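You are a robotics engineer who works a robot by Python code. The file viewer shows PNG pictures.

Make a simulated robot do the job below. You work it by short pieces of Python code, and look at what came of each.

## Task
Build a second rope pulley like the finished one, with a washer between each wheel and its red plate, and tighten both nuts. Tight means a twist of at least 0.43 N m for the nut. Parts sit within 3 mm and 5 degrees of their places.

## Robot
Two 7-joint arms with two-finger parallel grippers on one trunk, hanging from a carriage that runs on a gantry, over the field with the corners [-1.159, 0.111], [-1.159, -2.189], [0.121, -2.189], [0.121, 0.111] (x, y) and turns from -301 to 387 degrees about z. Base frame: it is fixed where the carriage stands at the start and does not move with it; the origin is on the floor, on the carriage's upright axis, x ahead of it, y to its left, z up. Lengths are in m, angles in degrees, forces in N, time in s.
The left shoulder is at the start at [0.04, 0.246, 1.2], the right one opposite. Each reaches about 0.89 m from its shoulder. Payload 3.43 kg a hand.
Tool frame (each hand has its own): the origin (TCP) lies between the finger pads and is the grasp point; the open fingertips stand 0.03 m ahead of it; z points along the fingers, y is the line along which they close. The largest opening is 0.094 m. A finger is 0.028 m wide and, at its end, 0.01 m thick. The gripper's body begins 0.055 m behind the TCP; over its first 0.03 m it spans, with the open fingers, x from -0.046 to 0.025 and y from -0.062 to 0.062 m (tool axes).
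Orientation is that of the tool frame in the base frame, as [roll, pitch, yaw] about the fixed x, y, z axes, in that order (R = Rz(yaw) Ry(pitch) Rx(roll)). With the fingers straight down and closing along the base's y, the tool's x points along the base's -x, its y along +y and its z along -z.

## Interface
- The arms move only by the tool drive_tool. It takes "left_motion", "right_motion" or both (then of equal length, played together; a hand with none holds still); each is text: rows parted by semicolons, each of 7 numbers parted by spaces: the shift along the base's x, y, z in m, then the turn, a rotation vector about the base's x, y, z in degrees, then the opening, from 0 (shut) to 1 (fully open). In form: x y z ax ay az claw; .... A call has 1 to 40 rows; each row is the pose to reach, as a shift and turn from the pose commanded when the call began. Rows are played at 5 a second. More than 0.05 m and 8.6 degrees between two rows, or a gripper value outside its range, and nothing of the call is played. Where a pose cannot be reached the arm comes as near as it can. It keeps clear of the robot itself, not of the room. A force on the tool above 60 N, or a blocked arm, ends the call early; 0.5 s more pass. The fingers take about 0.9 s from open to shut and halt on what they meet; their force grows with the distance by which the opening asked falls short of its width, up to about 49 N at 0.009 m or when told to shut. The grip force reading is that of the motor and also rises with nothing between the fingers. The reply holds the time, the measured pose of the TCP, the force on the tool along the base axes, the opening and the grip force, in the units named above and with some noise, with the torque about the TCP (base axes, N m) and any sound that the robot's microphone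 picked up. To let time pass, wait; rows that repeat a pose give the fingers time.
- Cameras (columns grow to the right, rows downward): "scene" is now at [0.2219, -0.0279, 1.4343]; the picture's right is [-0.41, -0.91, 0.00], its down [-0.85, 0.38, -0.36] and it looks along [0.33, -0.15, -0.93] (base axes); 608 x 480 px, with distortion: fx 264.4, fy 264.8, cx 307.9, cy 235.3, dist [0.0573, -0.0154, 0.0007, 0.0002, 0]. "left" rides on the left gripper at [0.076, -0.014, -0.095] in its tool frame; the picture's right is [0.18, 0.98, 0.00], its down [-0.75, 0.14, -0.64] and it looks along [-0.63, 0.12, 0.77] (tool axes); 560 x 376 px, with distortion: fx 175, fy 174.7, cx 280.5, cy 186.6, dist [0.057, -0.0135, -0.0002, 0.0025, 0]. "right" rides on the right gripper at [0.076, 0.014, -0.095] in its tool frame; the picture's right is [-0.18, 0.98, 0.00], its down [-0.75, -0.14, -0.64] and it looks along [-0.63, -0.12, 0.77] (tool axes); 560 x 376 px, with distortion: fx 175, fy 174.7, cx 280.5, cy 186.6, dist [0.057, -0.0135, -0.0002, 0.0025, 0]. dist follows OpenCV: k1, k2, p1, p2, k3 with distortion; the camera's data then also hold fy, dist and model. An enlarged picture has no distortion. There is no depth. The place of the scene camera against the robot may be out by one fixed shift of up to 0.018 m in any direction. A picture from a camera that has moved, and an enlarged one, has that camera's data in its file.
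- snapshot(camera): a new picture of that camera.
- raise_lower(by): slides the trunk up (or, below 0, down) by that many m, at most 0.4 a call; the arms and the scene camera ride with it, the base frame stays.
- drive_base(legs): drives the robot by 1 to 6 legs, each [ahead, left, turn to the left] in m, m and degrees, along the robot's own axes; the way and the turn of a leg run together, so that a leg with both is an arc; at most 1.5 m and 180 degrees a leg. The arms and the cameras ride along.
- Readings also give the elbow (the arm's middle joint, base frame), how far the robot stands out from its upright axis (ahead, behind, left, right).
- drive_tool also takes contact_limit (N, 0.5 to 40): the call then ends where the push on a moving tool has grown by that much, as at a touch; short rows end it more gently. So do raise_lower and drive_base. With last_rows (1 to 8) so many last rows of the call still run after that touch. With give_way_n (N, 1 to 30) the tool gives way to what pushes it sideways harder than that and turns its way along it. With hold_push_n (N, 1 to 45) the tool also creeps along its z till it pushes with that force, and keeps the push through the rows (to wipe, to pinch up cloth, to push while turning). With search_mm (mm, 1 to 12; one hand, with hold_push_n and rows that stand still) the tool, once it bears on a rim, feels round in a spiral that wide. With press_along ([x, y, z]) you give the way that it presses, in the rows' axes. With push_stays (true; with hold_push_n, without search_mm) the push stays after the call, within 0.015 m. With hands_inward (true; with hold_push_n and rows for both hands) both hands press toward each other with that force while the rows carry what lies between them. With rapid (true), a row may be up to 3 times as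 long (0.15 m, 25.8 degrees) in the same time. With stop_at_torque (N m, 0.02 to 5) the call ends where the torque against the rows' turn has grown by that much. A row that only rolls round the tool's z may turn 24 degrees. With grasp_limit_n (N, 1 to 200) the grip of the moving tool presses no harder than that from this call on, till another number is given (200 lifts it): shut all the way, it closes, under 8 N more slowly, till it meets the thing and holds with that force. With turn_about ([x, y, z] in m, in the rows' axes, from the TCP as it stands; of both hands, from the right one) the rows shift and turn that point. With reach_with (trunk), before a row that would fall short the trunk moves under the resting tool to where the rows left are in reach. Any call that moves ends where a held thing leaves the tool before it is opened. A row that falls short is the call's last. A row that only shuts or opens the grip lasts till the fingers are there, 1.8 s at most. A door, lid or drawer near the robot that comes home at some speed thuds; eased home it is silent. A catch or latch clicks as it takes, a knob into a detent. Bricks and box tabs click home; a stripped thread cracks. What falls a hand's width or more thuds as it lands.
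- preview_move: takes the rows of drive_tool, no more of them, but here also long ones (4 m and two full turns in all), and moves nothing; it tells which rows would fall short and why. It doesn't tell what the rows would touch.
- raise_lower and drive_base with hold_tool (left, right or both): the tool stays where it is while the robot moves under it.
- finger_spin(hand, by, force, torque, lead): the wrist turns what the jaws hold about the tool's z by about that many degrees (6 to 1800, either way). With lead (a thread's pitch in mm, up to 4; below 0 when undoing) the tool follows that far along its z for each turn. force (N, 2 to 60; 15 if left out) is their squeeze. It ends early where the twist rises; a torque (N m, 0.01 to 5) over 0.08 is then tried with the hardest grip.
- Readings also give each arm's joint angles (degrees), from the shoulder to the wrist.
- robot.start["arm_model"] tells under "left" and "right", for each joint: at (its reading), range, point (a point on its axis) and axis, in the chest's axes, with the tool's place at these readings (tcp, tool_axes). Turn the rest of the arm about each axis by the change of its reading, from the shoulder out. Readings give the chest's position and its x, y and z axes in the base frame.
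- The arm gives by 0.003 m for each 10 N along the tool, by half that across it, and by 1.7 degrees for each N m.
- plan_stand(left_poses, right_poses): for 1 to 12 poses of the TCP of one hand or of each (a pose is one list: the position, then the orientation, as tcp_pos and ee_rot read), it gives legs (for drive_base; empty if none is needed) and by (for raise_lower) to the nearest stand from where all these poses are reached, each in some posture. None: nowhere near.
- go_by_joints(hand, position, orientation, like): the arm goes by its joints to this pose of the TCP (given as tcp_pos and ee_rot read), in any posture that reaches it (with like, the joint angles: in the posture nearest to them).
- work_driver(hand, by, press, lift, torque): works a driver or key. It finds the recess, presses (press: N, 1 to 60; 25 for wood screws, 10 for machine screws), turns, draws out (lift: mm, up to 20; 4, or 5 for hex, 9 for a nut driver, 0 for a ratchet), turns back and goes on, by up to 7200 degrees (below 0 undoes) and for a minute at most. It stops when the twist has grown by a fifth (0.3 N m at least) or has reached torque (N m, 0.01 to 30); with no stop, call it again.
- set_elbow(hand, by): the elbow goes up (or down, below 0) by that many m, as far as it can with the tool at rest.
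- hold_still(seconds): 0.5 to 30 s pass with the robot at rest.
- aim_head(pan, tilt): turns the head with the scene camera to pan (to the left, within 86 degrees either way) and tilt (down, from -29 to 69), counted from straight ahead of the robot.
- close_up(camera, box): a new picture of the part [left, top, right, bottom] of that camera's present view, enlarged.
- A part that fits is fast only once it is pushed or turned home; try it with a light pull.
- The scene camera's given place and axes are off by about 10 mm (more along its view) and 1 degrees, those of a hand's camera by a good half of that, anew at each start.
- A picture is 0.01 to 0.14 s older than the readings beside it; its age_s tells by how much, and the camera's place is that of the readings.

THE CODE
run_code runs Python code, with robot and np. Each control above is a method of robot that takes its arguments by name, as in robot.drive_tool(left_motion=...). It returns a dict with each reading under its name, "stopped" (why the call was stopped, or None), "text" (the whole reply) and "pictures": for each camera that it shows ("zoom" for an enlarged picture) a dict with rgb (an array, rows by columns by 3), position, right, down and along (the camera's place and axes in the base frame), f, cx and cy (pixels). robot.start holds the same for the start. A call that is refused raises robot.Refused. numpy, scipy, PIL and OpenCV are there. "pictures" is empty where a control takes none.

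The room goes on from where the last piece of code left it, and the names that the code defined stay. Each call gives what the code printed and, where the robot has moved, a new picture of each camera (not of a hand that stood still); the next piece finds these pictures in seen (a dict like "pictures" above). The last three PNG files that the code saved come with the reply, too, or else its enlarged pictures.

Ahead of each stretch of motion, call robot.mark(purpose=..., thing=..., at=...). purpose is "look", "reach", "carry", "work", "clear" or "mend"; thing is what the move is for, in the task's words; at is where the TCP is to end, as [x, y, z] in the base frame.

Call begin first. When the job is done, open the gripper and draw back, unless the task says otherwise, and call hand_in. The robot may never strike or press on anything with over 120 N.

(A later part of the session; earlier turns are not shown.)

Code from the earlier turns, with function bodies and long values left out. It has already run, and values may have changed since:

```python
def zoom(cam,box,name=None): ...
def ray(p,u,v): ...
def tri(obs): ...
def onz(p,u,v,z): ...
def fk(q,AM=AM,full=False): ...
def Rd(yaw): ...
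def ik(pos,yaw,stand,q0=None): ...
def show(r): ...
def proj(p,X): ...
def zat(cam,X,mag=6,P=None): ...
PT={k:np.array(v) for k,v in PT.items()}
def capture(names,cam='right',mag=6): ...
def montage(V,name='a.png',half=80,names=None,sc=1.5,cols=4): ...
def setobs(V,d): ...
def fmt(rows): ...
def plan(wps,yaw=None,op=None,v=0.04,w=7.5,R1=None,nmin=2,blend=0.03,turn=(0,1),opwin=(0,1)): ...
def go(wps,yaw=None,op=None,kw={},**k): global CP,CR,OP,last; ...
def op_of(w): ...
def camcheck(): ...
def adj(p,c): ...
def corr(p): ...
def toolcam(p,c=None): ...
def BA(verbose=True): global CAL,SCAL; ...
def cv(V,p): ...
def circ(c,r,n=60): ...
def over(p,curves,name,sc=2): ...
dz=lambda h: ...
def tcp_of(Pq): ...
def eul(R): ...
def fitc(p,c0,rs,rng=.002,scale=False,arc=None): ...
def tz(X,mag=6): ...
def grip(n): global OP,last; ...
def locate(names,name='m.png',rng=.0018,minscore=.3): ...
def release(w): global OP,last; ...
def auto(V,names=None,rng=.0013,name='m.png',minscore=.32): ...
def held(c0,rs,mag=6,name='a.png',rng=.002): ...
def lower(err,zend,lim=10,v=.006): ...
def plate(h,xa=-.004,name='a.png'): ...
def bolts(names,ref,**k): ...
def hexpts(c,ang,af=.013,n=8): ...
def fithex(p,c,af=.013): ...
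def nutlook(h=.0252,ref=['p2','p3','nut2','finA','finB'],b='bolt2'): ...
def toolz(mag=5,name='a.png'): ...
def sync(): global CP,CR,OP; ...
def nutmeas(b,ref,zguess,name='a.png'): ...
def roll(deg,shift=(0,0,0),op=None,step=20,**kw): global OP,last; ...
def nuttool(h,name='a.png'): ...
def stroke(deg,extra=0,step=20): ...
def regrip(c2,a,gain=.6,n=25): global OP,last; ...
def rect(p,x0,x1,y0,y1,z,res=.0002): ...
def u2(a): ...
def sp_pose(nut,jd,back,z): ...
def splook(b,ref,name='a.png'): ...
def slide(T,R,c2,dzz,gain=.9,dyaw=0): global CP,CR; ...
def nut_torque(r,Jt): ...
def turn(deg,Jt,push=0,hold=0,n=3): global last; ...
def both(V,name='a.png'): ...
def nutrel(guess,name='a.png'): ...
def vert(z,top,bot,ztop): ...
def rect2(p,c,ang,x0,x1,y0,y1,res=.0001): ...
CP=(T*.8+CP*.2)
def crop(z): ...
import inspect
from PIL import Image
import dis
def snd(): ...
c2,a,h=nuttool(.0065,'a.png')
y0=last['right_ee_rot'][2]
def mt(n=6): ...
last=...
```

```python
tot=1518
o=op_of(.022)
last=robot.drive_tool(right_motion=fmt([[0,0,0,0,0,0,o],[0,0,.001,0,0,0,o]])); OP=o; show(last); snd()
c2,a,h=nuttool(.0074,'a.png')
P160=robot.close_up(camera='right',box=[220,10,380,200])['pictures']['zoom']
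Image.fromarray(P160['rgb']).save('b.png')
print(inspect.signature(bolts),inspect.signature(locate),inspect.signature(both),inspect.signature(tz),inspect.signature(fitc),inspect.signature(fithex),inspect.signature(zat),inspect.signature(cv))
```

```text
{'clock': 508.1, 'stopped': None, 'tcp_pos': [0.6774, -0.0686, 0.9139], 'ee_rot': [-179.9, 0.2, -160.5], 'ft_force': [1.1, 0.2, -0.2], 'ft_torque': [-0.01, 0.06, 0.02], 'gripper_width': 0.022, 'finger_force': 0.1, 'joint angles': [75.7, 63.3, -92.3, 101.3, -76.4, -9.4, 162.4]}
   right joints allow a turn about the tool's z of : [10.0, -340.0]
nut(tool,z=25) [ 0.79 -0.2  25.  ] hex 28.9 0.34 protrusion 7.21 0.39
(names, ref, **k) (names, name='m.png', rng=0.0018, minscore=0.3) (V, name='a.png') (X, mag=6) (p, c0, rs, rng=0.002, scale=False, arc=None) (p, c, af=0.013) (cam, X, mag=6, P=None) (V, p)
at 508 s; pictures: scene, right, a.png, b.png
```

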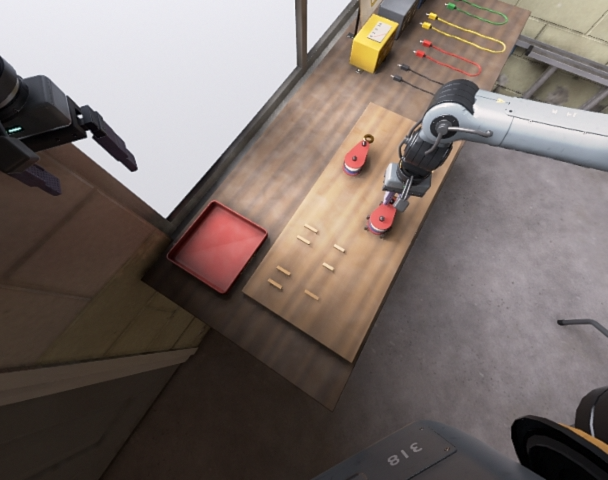

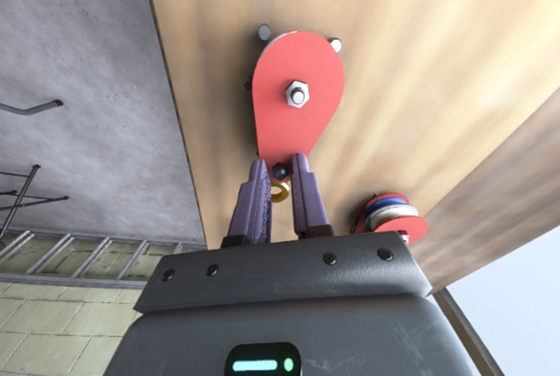

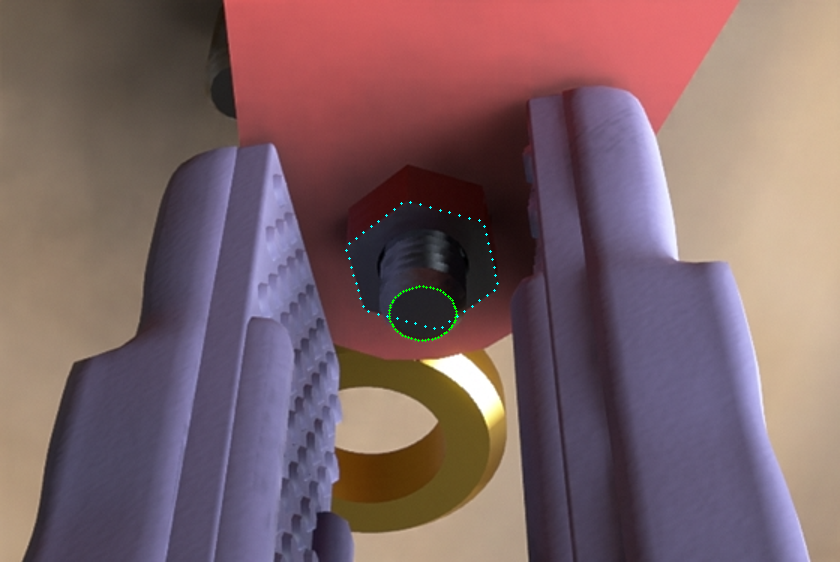

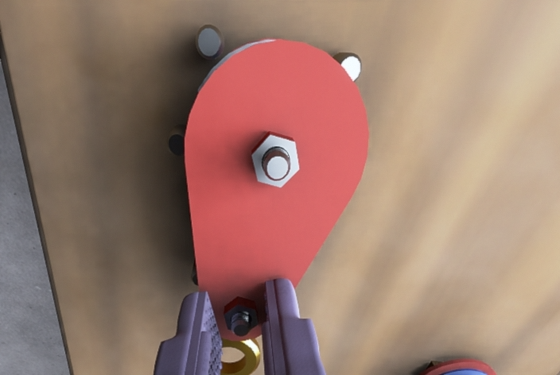

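```python
roll(240)
c2,a,h=nuttool(.0072,'a.png')
P80=robot.close_up(camera='right',box=[170,105,350,226])['pictures']['zoom']
Image.fromarray(P80['rgb']).resize((1120,752),Image.BICUBIC).save('b.png')
p=zat('right',np.array([0.616,-0.0675,0.886]))
Image.fromarray(p['rgb']).resize((1120,752),Image.BICUBIC).save('c.png')
```

```text
{'clock': 511.0, 'stopped': None, 'tcp_pos': [0.6776, -0.0691, 0.9138], 'ee_rot': [179.9, 0.2, 79.2], 'ft_force': [0.4, 0.2, 0.3], 'ft_torque': [-0.02, 0.0, 0.0], 'gripper_width': 0.022, 'finger_force': 0.0, 'joint angles': [90.3, 61.6, -112.3, 102.3, -68.7, -4.6, -74.7]}
   right joints allow a turn about the tool's z of : [250.0, -100.0]
nut(tool,z=25) [ 2.24  3.63 25.  ] hex 35.2 0.37 protrusion 5.45 0.25
at 511 s; pictures: scene, right, a.png, b.png, c.png
```

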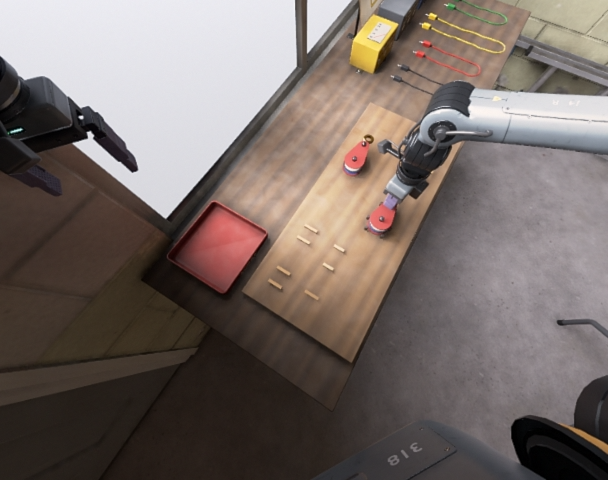

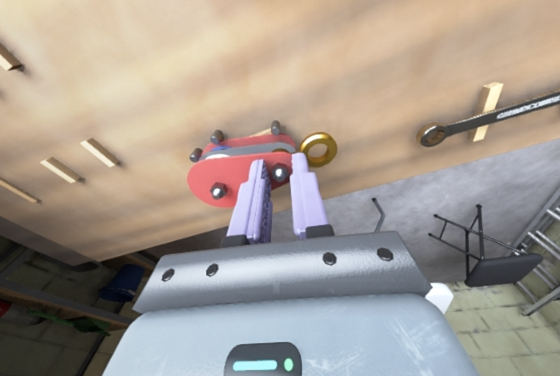

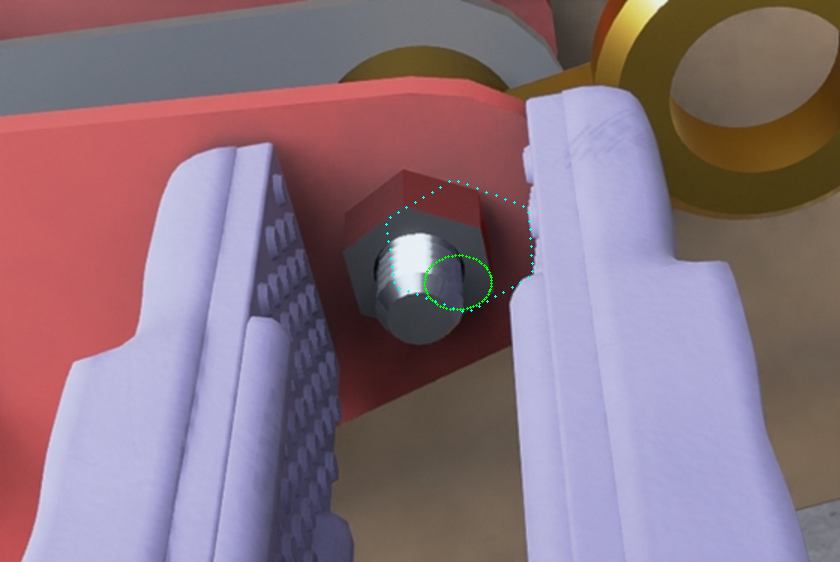

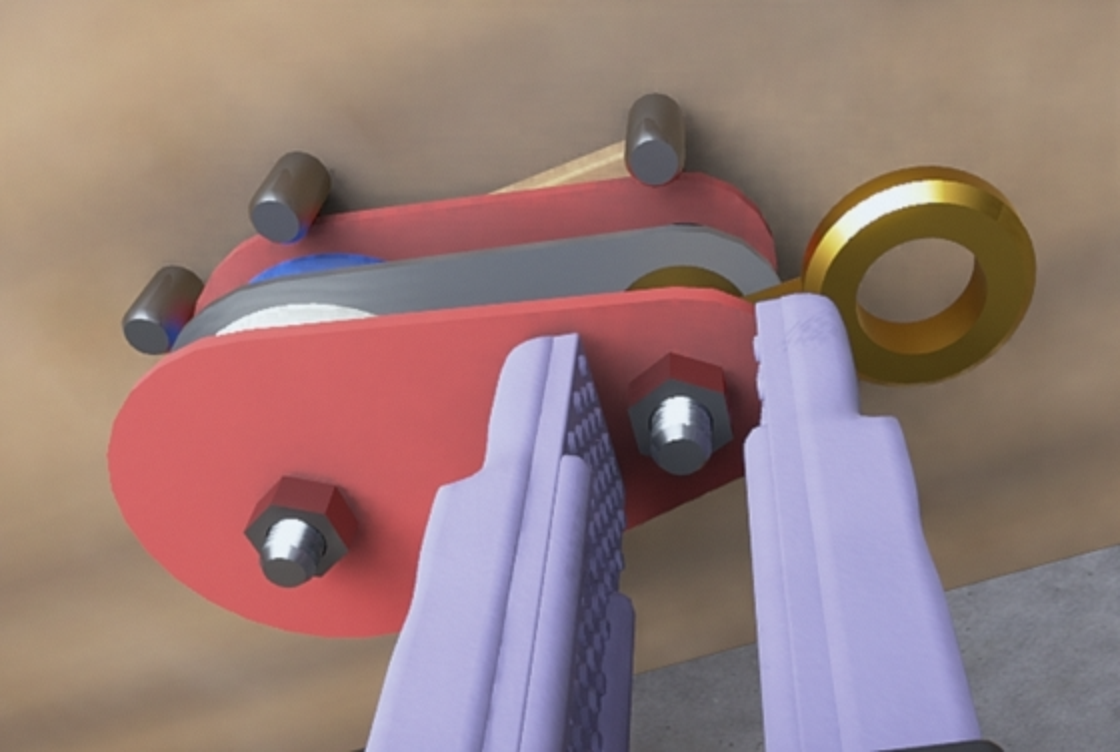

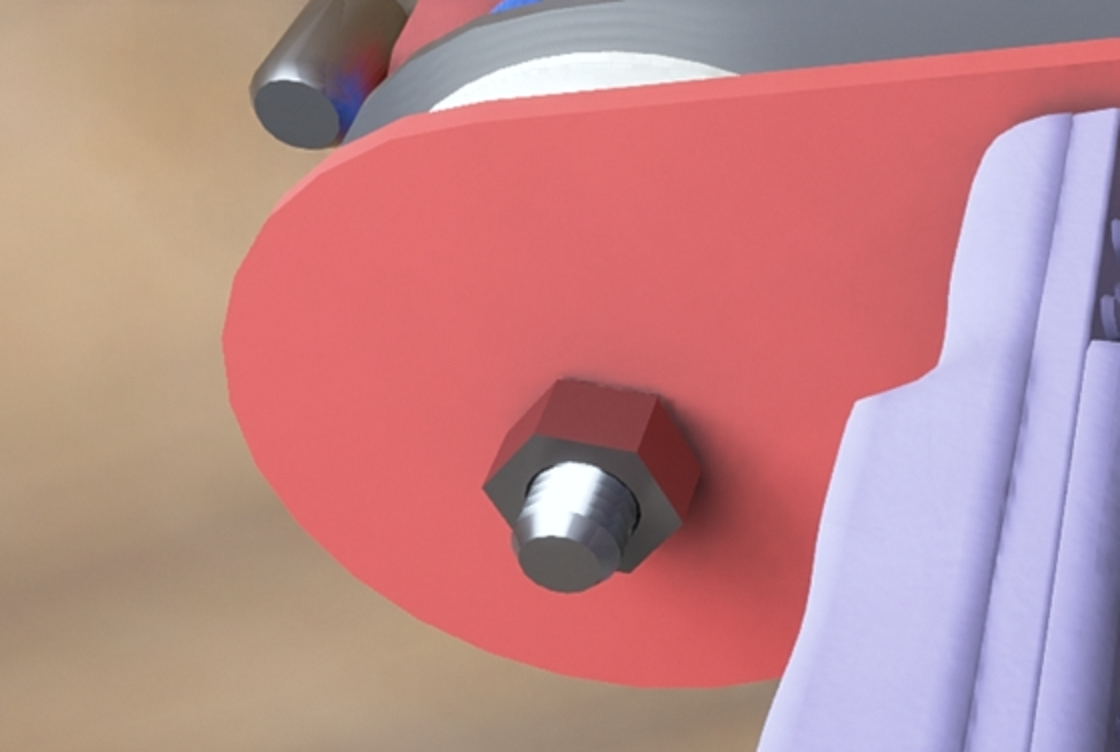

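```python
dis.dis(nuttool)
```

```text
MAKE_CELL               12 (z)

   3           RESUME                   0

   4           LOAD_GLOBAL              1 (tz + NULL)
               BUILD_LIST               0
               LOAD_CONST               1 ((0, 0, 0.023))
               LIST_EXTEND              1
               LOAD_CONST               2 (6)
               CALL                     2
               STORE_DEREF             12 (z)

   5           LOAD_GLOBAL              3 (max + NULL)
               LOAD_FAST               12 (z)
               BUILD_TUPLE              1
               LOAD_CONST               3 (<code object <genexpr> at 0x7f45d7940270, file "code65", line 5>)
               MAKE_FUNCTION
               SET_FUNCTION_ATTRIBUTE   8 (closure)
               LOAD_CONST               4 ((-0.001, 0, 0.001))
               GET_ITER
               CALL                     0
               LOAD_CONST               5 (<code object <lambda> at 0x7f45d7ecea30, file "code65", line 5>)
               MAKE_FUNCTION
               LOAD_CONST               6 (('key',))
               CALL_KW                  2
               STORE_FAST_LOAD_FAST    34 (best, best)
               UNPACK_SEQUENCE          3
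               STORE_FAST_STORE_FAST   52 (a, c2)
               STORE_FAST               5 (s2)

   6           LOAD_GLOBAL              5 (fitc + NULL)
               LOAD_DEREF              12 (z)
               LOAD_FAST                4 (c2)
               LOAD_CONST               7 (0)
               BINARY_SUBSCR
               LOAD_FAST                4 (c2)
               LOAD_CONST               8 (1)
               BINARY_SUBSCR
               LOAD_CONST               9 (0.025)
               LOAD_FAST                0 (h)
               BINARY_OP               10 (-)
               BUILD_LIST               3
               LOAD_CONST              10 (0.003)
               LOAD_CONST              11 (0.0012)
               LOAD_CONST              12 (('rng',))
               CALL_KW                  4
               UNPACK_SEQUENCE          3
               STORE_FAST_STORE_FAST  103 (cb, rr)
               STORE_FAST               8 (s)

   7           LOAD_DEREF              12 (z)
               LOAD_CONST              13 ('position')
               BINARY_SUBSCR
               STORE_FAST_LOAD_FAST   150 (o, cb)
               LOAD_FAST                9 (o)
               BINARY_OP               10 (-)
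               STORE_FAST_LOAD_FAST   164 (d, c2)
               LOAD_FAST                9 (o)
               BINARY_OP               10 (-)
               LOAD_CONST               0 (None)
               LOAD_CONST              14 (2)
               BINARY_SLICE
               LOAD_FAST               10 (d)
               LOAD_CONST               0 (None)
               LOAD_CONST              14 (2)
               BINARY_SLICE
               BINARY_OP                4 (@)
               LOAD_FAST               10 (d)
               LOAD_CONST               0 (None)
               LOAD_CONST              14 (2)
               BINARY_SLICE
               LOAD_FAST               10 (d)
               LOAD_CONST               0 (None)
               LOAD_CONST              14 (2)
               BINARY_SLICE
               BINARY_OP                4 (@)
               BINARY_OP               11 (/)
               STORE_FAST_LOAD_FAST   185 (t, o)
               LOAD_FAST_LOAD_FAST    186 (t, d)
               BINARY_OP                5 (*)
               BINARY_OP                0 (+)
               STORE_FAST               6 (cb)

   8           LOAD_GLOBAL              7 (print + NULL)
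               LOAD_CONST              15 ('nut(tool,z=25)')
               LOAD_FAST                4 (c2)
               LOAD_CONST              16 (1000)
               BINARY_OP                5 (*)
               LOAD_ATTR                9 (round + NULL|self)
               LOAD_CONST              14 (2)
               CALL                     1
               LOAD_CONST              17 ('hex')
               LOAD_GLOBAL              9 (round + NULL)
               LOAD_FAST                3 (a)
               LOAD_CONST               8 (1)
               CALL                     2
               LOAD_GLOBAL              9 (round + NULL)
               LOAD_FAST                5 (s2)
               LOAD_CONST              14 (2)
               CALL                     2
               LOAD_CONST              18 ('protrusion')
               LOAD_GLOBAL              9 (round + NULL)
               LOAD_CONST              16 (1000)
               LOAD_FAST                4 (c2)
               LOAD_CONST              14 (2)
               BINARY_SUBSCR
               LOAD_FAST                6 (cb)
               LOAD_CONST              14 (2)
               BINARY_SUBSCR
               BINARY_OP               10 (-)
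               BINARY_OP                5 (*)
               LOAD_CONST              14 (2)
               CALL                     2
               LOAD_GLOBAL              9 (round + NULL)
               LOAD_FAST                8 (s)
               LOAD_CONST              14 (2)
               CALL                     2
               CALL                     8
               POP_TOP

   9           LOAD_GLOBAL             11 (over + NULL)
               LOAD_DEREF              12 (z)
               LOAD_GLOBAL             13 (circ + NULL)
               LOAD_FAST                6 (cb)
               LOAD_CONST              10 (0.003)
               CALL                     2
               LOAD_GLOBAL             15 (hexpts + NULL)
               LOAD_FAST_LOAD_FAST     67 (c2, a)
               CALL                     2
               BUILD_LIST               2
               LOAD_FAST                1 (name)
               LOAD_CONST              19 (1.5)
               CALL                     4
               POP_TOP
               LOAD_FAST_LOAD_FAST     67 (c2, a)
               LOAD_FAST                4 (c2)
               LOAD_CONST              14 (2)
               BINARY_SUBSCR
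               LOAD_FAST                6 (cb)
               LOAD_CONST              14 (2)
               BINARY_SUBSCR
               BINARY_OP               10 (-)
               BUILD_TUPLE              3
               RETURN_VALUE

Disassembly of <code object <genexpr> at 0x7f45d7940270, file "code65", line 5>:
  --           COPY_FREE_VARS           1

   5           RETURN_GENERATOR
               POP_TOP
       L1:     RESUME                   0
               LOAD_FAST                0 (.0)
               GET_ITER
       L2:     FOR_ITER                29 (to L5)
               STORE_FAST               1 (dx)
               LOAD_CONST               0 ((-0.0008, 0, 0.0008))
               GET_ITER
               GET_ITER
       L3:     FOR_ITER                19 (to L4)
               STORE_FAST               2 (dy)
               LOAD_GLOBAL              1 (fithex + NULL)
               LOAD_DEREF               3 (z)
               LOAD_FAST_LOAD_FAST     18 (dx, dy)
               LOAD_CONST               1 (0.025)
               BUILD_LIST               3
               CALL                     2
               YIELD_VALUE              0
               RESUME                   5
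               POP_TOP
               JUMP_BACKWARD           21 (to L3)
       L4:     END_FOR
               POP_TOP
               JUMP_BACKWARD           31 (to L2)
       L5:     END_FOR
               POP_TOP
               RETURN_CONST             2 (None)

  --   L6:     CALL_INTRINSIC_1         3 (INTRINSIC_STOPITERATION_ERROR)
               RERAISE                  1
ExceptionTable:
  L1 to L6 -> L6 [0] lasti

Disassembly of <code object <lambda> at 0x7f45d7ecea30, file "code65", line 5>:
  5           RESUME                   0
              LOAD_FAST                0 (t)
              LOAD_CONST               1 (2)
              BINARY_SUBSCR
              RETURN_VALUE
at 511 s; pictures: none, as the robot has not moved
```

```python
from scipy import ndimage as ndi, optimize as opt
from PIL import ImageDraw
def pj(z,X):
    d=np.atleast_2d(X)-np.array(z['position'])
    w=d@np.array(z['along'])
    return np.stack([z['cx']+z['f']*(d@np.array(z['right']))/w, z['cy']+z['f']*(d@np.array(z['down']))/w],1)
def avgtz(X,n=4):
    zs=[tz(X,6) for _ in range(n)]
    z=dict(zs[0]); z['rgb']=np.mean([q['rgb'].astype(float) for q in zs],0); return z
def edge_score(z,im,Pin,Pout):
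    a=pj(z,Pin); b=pj(z,Pout)
    va=np.stack([ndi.map_coordinates(im[...,k],[a[:,1],a[:,0]],order=1,mode='nearest') for k in range(3)],1)
    vb=np.stack([ndi.map_coordinates(im[...,k],[b[:,1],b[:,0]],order=1,mode='nearest') for k in range(3)],1)
    return np.sqrt(np.linalg.norm(va-vb,axis=1)+1).mean()
def hexP(c,a,af):
    P=[]
    for k in range(6):
        t=np.radians(a+60*k); n=np.array([np.cos(t),np.sin(t),0]); u=np.array([-n[1],n[0],0])
        for s in np.linspace(-.0032,.0032,14): P.append(c+n*af/2+u*s)
    return np.array(P)
def cirP(c,r):
    t=np.linspace(0,2*np.pi,60,endpoint=False); return c+r*np.stack([np.cos(t),np.sin(t),0*t],1)
def nutfine(c0,a0,h0,zt=.026,name='a.png',z=None):
    if z is None: z=avgtz([c0[0],c0[1],zt-.002])
    im=ndi.gaussian_filter(z['rgb'].astype(float),(.7,.7,0))
    def f(p):
        c=np.array([p[0]/1e3,p[1]/1e3,zt]); return -edge_score(z,im,hexP(c,p[2]*5,.0127),hexP(c,p[2]*5,.0133))
    best=min(([x,y,aa/5] for x in c0[0]*1e3+np.arange(-2,2.1,.25) for y in c0[1]*1e3+np.arange(-2,2.1,.25) for aa in (a0-3,a0,a0+3)),key=f)
    r=opt.minimize(f,best,method='Nelder-Mead',options=dict(initial_simplex=np.vstack([best,best+np.eye(3)*.15])))
    c=np.array([r.x[0]/1e3,r.x[1]/1e3,zt]); a=r.x[2]*5
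    def g(p):
        cb=c+np.array([0,p[1]/1e3,-p[0]/1e3]); return -edge_score(z,im,cirP(cb,.00285),cirP(cb,.00315))
    b0=min(([hh,y] for hh in h0*1e3+np.arange(-1.2,1.21,.1) for y in (-.1,0,.1)),key=g)
    r2=opt.minimize(g,b0,method='Nelder-Mead',options=dict(initial_simplex=np.vstack([b0,b0+np.eye(2)*.1])))
    I=Image.fromarray(z['rgb'].astype(np.uint8)).resize((1120,752),Image.BICUBIC); D=ImageDraw.Draw(I)
    for P,col in ((hexP(c,a,.013),'cyan'),(cirP(c+np.array([0,r2.x[1]/1e3,-r2.x[0]/1e3]),.003),'lime')):
        for u,v in pj(z,P): D.ellipse([2*u,2*v,2*u+1,2*v+1],fill=col)
    I.save(name)
    print('nut',(c*1e3).round(2),'hex',round(a,1),'protr',r2.x.round(2),'scores',round(-r.fun,2),round(-r2.fun,2))
    return c,a,r2.x[0]/1e3
c2,a,h=nutfine([-.0002,-.0007],29,.0073)
```

```text
nut [-0.36 -0.78 26.  ] hex 29.4 protr [7.37 0.05] scores 4.84 5.86
at 511 s; pictures: a.png
```

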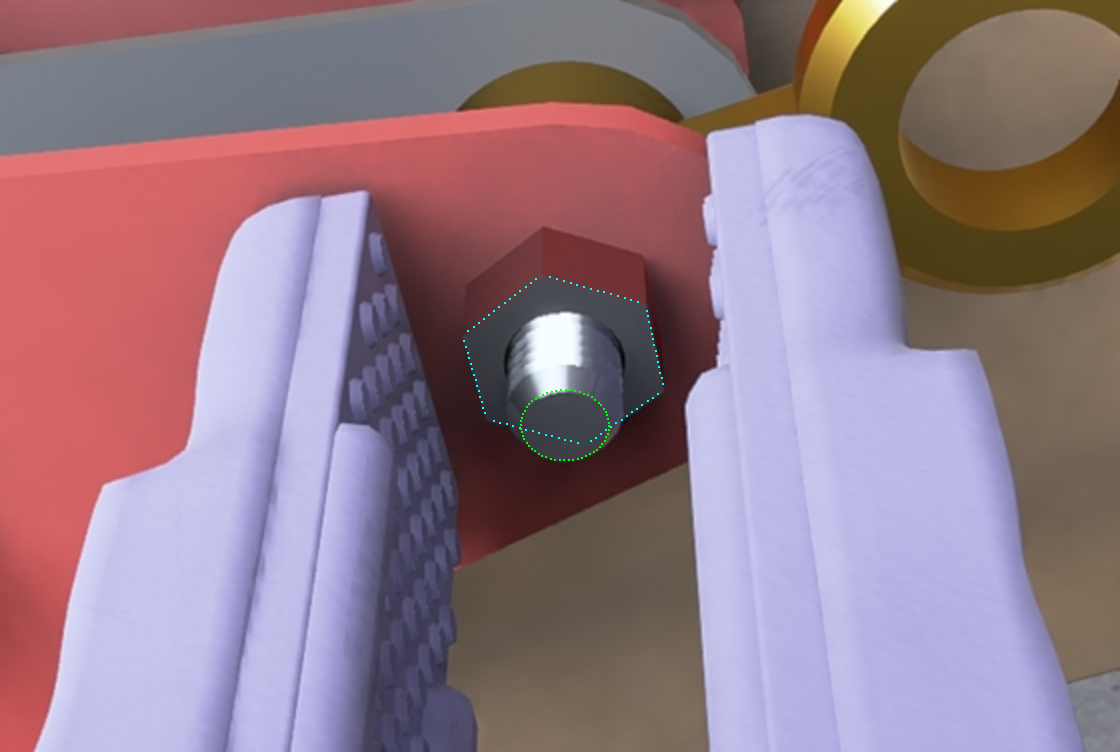

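```python
Rt=Rd(last['right_ee_rot'][2])
ca=c2+Rt.T@np.array([-.061,.0003,0.0007])
_=nutfine(ca[:2],8,.0066,zt=ca[2],name='b.png')
regrip(c2,a,gain=.4,n=200)
y0=last['right_ee_rot'][2]
roll(-60,shift=(0,0,-.0002),step=3,stop_at_torque=0.3); snd()
print('turned',(y0-last['right_ee_rot'][2])%360)
out=toolz(name='c.png')
```

```text
nut [-12.02 -62.    25.3 ] hex 6.8 protr [4.13 0.42] scores 4.3 7.16
{'clock': 511.6, 'stopped': None, 'tcp_pos': [0.6767, -0.0681, 0.9137], 'ee_rot': [179.7, 0.3, 79.8], 'ft_force': [-0.4, 0.3, -0.1], 'ft_torque': [-0.01, -0.05, 0.0], 'gripper_width': 0.0119, 'finger_force': 49.3, 'joint angles': [90.2, 61.7, -112.3, 102.6, -68.7, -4.7, -75.1]}
   right joints allow a turn about the tool's z of : [250.0, -100.0]
{'clock': 514.0, 'stopped': 'stopped in row 5 (right hand): the torque grew by the amount asked; the commanded pose is now the measured one', 'tcp_pos': [0.6768, -0.0678, 0.9137], 'ee_rot': [180.0, 0.6, 67.9], 'ft_force': [0.5, 0.8, -0.1], 'ft_torque': [-0.01, -0.03, -0.02], 'gripper_width': 0.0119, 'finger_force': 48.7, 'joint angles': [89.0, 61.7, -110.6, 102.0, -69.6, -4.6, -63.6]}
   right joints allow a turn about the tool's z of : [240.0, -110.0]
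   stopped in row 5 (right hand) : the torque grew by the amount asked; the commanded pose is now the measured one
turned 11.899999999999991
at 514 s; pictures: scene, right, b.png, c.png
```

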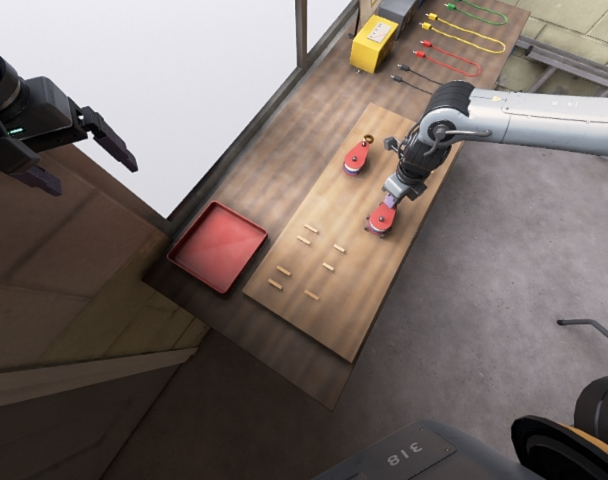

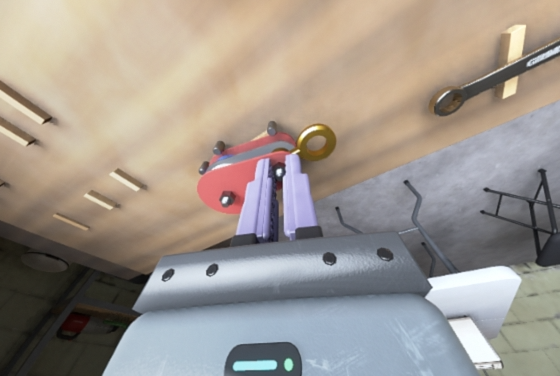

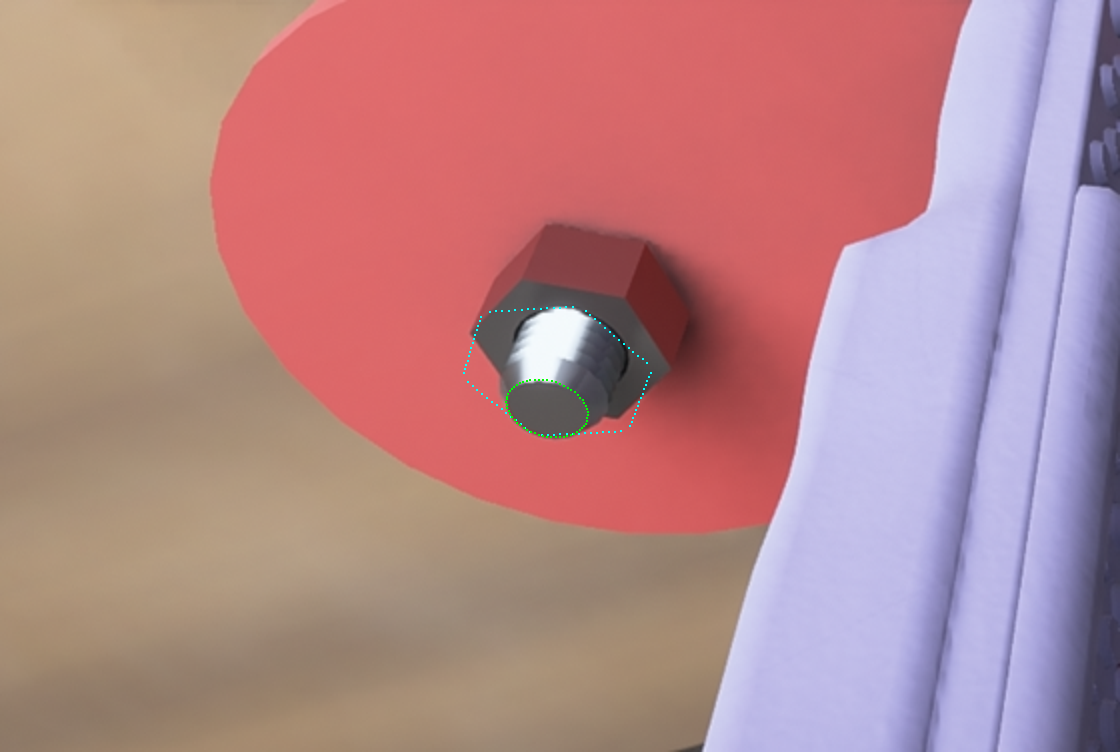

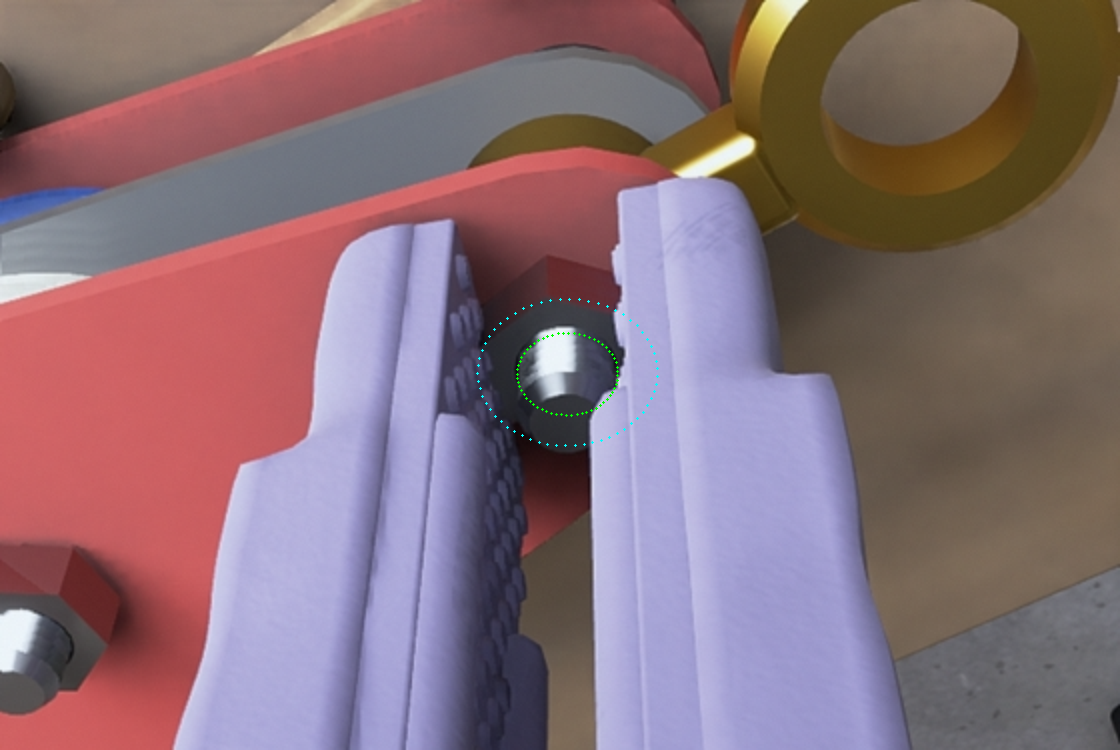

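```python
for i in range(8):
    last=robot.drive_tool(right_motion='0 0 0 0 0 -2 0')
    print(last['right_ee_rot'][2],last['right_ft_torque'],last['right_ft_force'],last['right_gripper_width']); snd()
    if last['right_ft_torque'][2]>0.36: break
out=toolz(name='b.png')
```

```text
66.5 [0.01, 0.0, 0.32] [0.3, -0.7, -0.6] 0.0119
64.4 [-0.02, 0.04, 0.3] [-1.0, -0.5, -0.3] 0.0119
62.3 [0.0, -0.06, 0.28] [0.3, 0.3, 0.1] 0.0119
60.8 [0.01, -0.04, 0.37] [0.7, 0.8, 0.9] 0.012
at 516 s; pictures: scene, right, b.png
```

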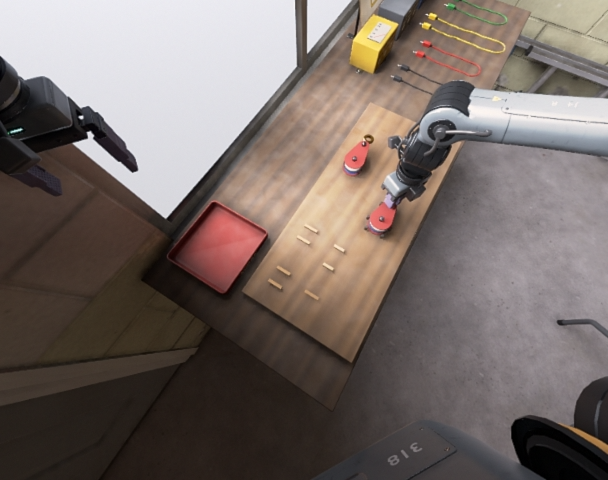

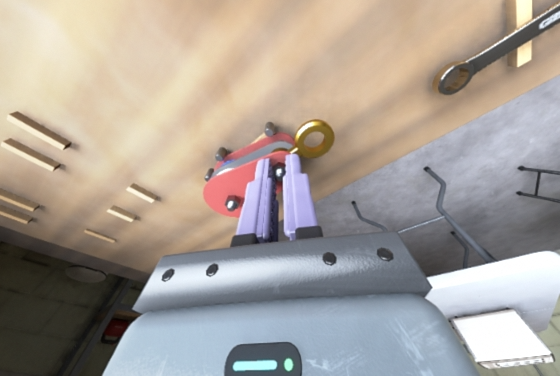

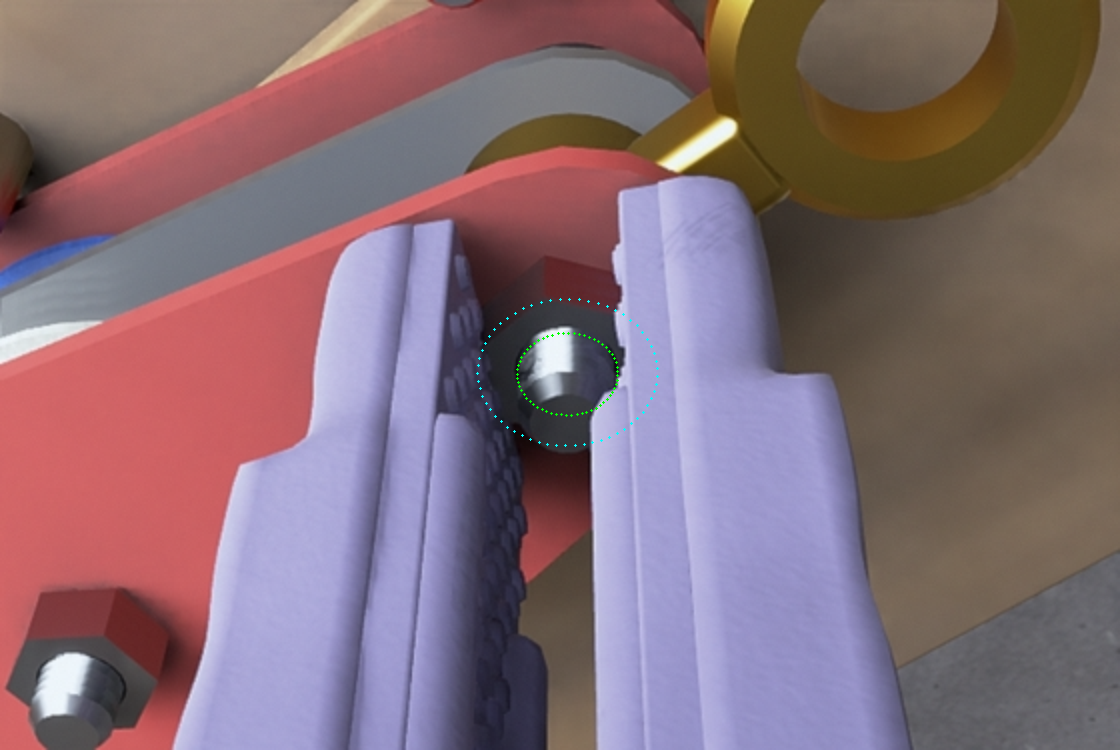

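```python
release(.022); snd()
c2,a,h=nutfine([0,0],30,.0074,name='a.png')
yaw_now=last['right_ee_rot'][2]
print('hand yaw',yaw_now)
sync(); OP=op_of(.022)
robot.mark(purpose='reach',thing='spanner',at=[0.8916,-0.109,0.872])
go([[CP[0],CP[1],0.945],[0.8916,-0.109,0.945],[0.8916,-0.109,0.897]],yaw=-0.8,op=op_of(.028))
r=robot.snapshot(camera='right')
Image.fromarray(r['pictures']['right']['rgb']).resize((1120,752),Image.BICUBIC).save('b.png')
```

```text
{'clock': 517.8, 'stopped': None, 'tcp_pos': [0.6766, -0.0677, 0.9138], 'ee_rot': [-180.0, 0.6, 59.9], 'ft_force': [-0.5, -0.9, -0.7], 'ft_torque': [0.02, 0.0, 0.02], 'gripper_width': 0.0221, 'finger_force': 0.0, 'joint angles': [88.2, 61.8, -109.5, 101.9, -70.1, -4.8, -55.8]}
   left_mean force : [-0.01, 0.13, -0.14]
   right_mean force : [0.17, 0.42, -0.72]
   right joints allow a turn about the tool's z of : [230.0, -120.0]
nut [-0.05 -0.13 26.  ] hex 26.6 protr [7.46 0.04] scores 5.0 6.02
hand yaw 59.9
{'clock': 520.6, 'stopped': None, 'tcp_pos': [0.8916, -0.1099, 0.8976], 'ee_rot': [180.0, 0.8, -0.8], 'ft_force': [0.3, -0.6, 0.4], 'ft_torque': [-0.01, 0.01, 0.01], 'gripper_width': 0.028, 'finger_force': 0.0, 'joint angles': [81.6, 51.4, -107.7, 44.8, -69.3, 13.8, -37.9]}
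   right joints allow a turn about the tool's z of : [230.0, -150.0]
at 521 s; pictures: scene, right, a.png, b.png
```

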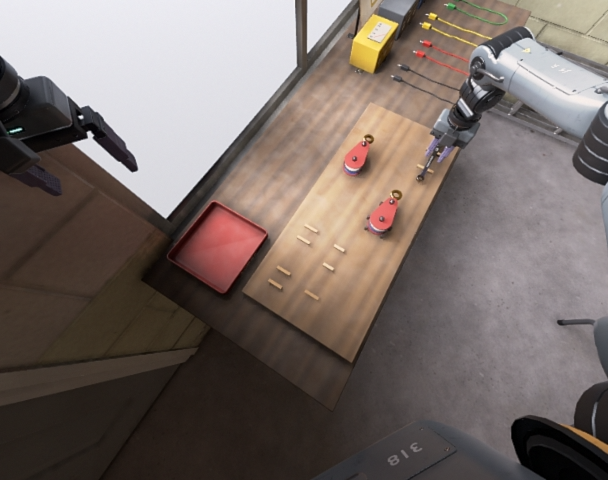

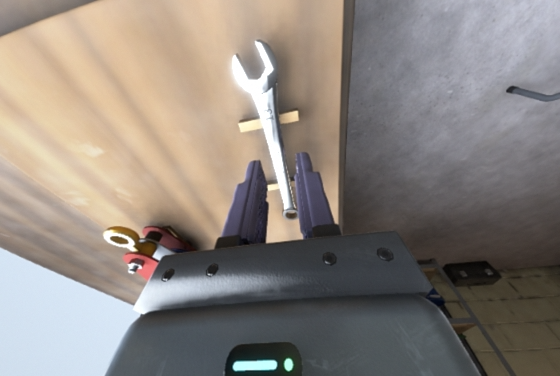

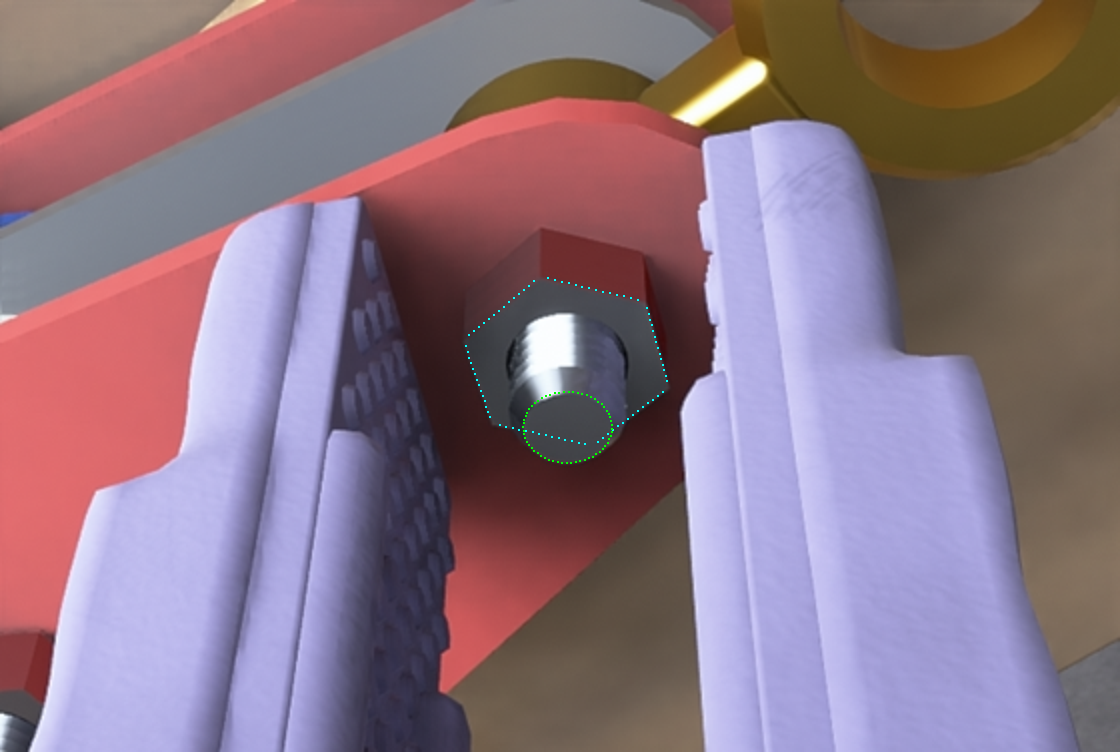

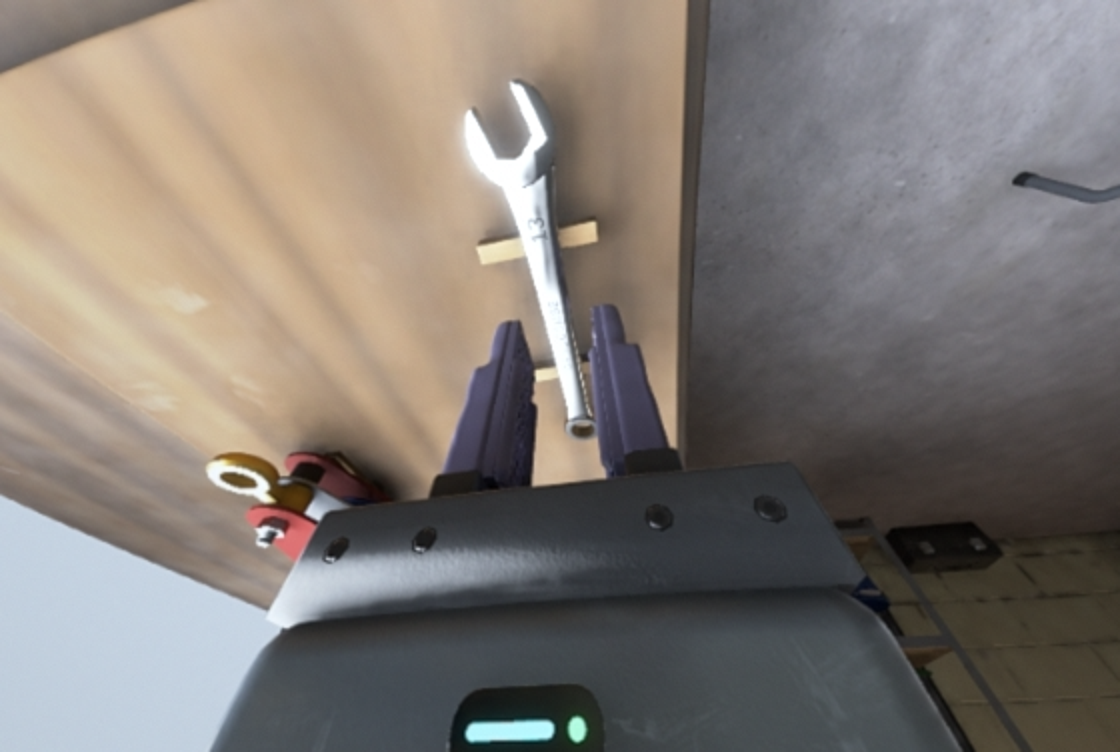

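```python
zs=[robot.close_up(camera='right',box=[95,220,188,282])['pictures']['zoom'] for _ in range(4)]
ZM=dict(zs[0]); ZM['rgb']=np.mean([q['rgb'].astype(float) for q in zs],0)
Image.fromarray(ZM['rgb'].astype(np.uint8)).resize((1120,752),Image.BICUBIC).save('a.png')
print({k:ZM[k] for k in ZM if k!='rgb'})
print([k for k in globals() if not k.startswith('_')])
```

```text
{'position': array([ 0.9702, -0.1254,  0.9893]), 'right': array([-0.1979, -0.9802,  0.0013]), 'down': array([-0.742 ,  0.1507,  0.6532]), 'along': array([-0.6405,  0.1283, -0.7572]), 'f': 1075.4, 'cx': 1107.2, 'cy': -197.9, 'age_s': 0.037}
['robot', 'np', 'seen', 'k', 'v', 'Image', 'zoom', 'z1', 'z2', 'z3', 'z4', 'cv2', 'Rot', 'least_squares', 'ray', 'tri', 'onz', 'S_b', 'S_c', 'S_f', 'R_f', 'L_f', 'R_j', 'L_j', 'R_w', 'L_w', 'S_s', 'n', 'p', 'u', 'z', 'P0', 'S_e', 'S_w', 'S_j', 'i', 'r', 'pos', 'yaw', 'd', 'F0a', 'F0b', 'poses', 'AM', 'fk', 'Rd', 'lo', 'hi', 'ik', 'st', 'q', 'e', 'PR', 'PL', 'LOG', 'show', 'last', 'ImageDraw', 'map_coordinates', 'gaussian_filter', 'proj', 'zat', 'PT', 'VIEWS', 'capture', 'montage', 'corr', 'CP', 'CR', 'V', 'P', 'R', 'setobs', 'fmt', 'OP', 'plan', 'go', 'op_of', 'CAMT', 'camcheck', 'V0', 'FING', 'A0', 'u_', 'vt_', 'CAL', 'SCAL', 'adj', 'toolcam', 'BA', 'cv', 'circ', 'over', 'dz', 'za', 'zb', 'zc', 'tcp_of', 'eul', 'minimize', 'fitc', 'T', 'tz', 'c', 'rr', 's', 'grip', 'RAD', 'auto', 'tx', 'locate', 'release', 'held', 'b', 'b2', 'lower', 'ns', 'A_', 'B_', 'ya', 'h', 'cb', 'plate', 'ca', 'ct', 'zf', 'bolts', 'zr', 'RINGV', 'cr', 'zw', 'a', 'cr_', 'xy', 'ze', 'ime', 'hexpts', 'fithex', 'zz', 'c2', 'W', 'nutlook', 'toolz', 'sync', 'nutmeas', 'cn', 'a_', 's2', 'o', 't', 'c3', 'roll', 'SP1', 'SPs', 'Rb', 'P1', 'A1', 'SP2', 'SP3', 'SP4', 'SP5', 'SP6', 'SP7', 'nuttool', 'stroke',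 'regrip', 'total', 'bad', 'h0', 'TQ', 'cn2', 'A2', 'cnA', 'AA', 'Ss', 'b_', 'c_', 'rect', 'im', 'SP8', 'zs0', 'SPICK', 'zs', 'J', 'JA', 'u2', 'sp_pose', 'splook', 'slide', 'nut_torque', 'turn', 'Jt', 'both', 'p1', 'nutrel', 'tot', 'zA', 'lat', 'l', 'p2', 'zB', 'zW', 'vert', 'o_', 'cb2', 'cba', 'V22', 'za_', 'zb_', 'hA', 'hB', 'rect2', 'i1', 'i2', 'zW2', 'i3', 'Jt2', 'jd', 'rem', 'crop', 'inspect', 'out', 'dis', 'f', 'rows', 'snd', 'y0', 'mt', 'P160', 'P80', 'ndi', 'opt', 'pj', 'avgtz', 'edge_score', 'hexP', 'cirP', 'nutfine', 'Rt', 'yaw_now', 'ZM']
at 521 s; pictures: a.png
```

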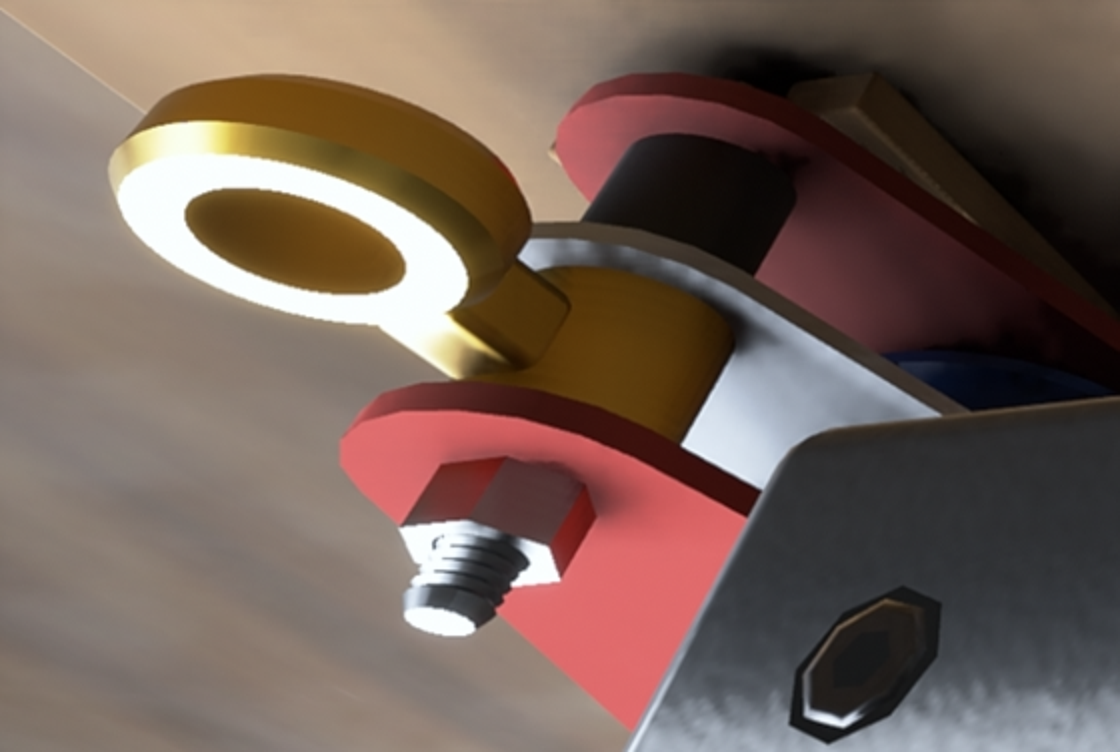

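```python
top=np.array([[400,528],[468,518],[552,545],[561,581]])/2-.25
bot=np.array([[443,463],[507,456],[587,486],[594,520]])/2-.25
tip=np.array([[439,621]])/2-.25
def res(p,sg):
    c=p[:3]; a=p[3]; H=p[4]; hh=p[5]
    V_=np.array([c+.0075*np.array([np.cos(a+sg*k*np.pi/3),np.sin(a+sg*k*np.pi/3),0]) for k in range(4)])
    return np.concatenate([(pj(ZM,V_)-top).ravel(),(pj(ZM,V_-[0,0,H])-bot).ravel(),(pj(ZM,c+[0,0,hh])-tip).ravel()])
best=min((opt.least_squares(res,[.8,.08,.889,a0,.0065,.007],args=(sg,),x_scale=[.01,.01,.01,1,.001,.001]) for a0 in np.arange(0,6.3,.8) for sg in (1,-1)),key=lambda r:r.cost)
print(best.x.round(5),best.fun.round(1))
print(PT.keys())
```

```text
[0.7993 0.0828 0.8899 0.5071 0.0063 0.0066] [ 0.1 -1.1  0.6  0.4 -1.1  0.9 -0.2 -0.5 -1.2  0.4  0.6  0.4 -0.3 -0.4
  1.  -0.4  0.4  0.2]
dict_keys(['axle', 'bolt2', 'spacer', 'w1', 'w2', 'white', 'blue', 'greyA', 'greyB', 'redA', 'redB', 'hub', 'nut1', 'nut2', 'p1', 'p2', 'p3', 'p4', 'finA', 'finB', 'p5'])
at 521 s; pictures: none, as the robot has not moved
```

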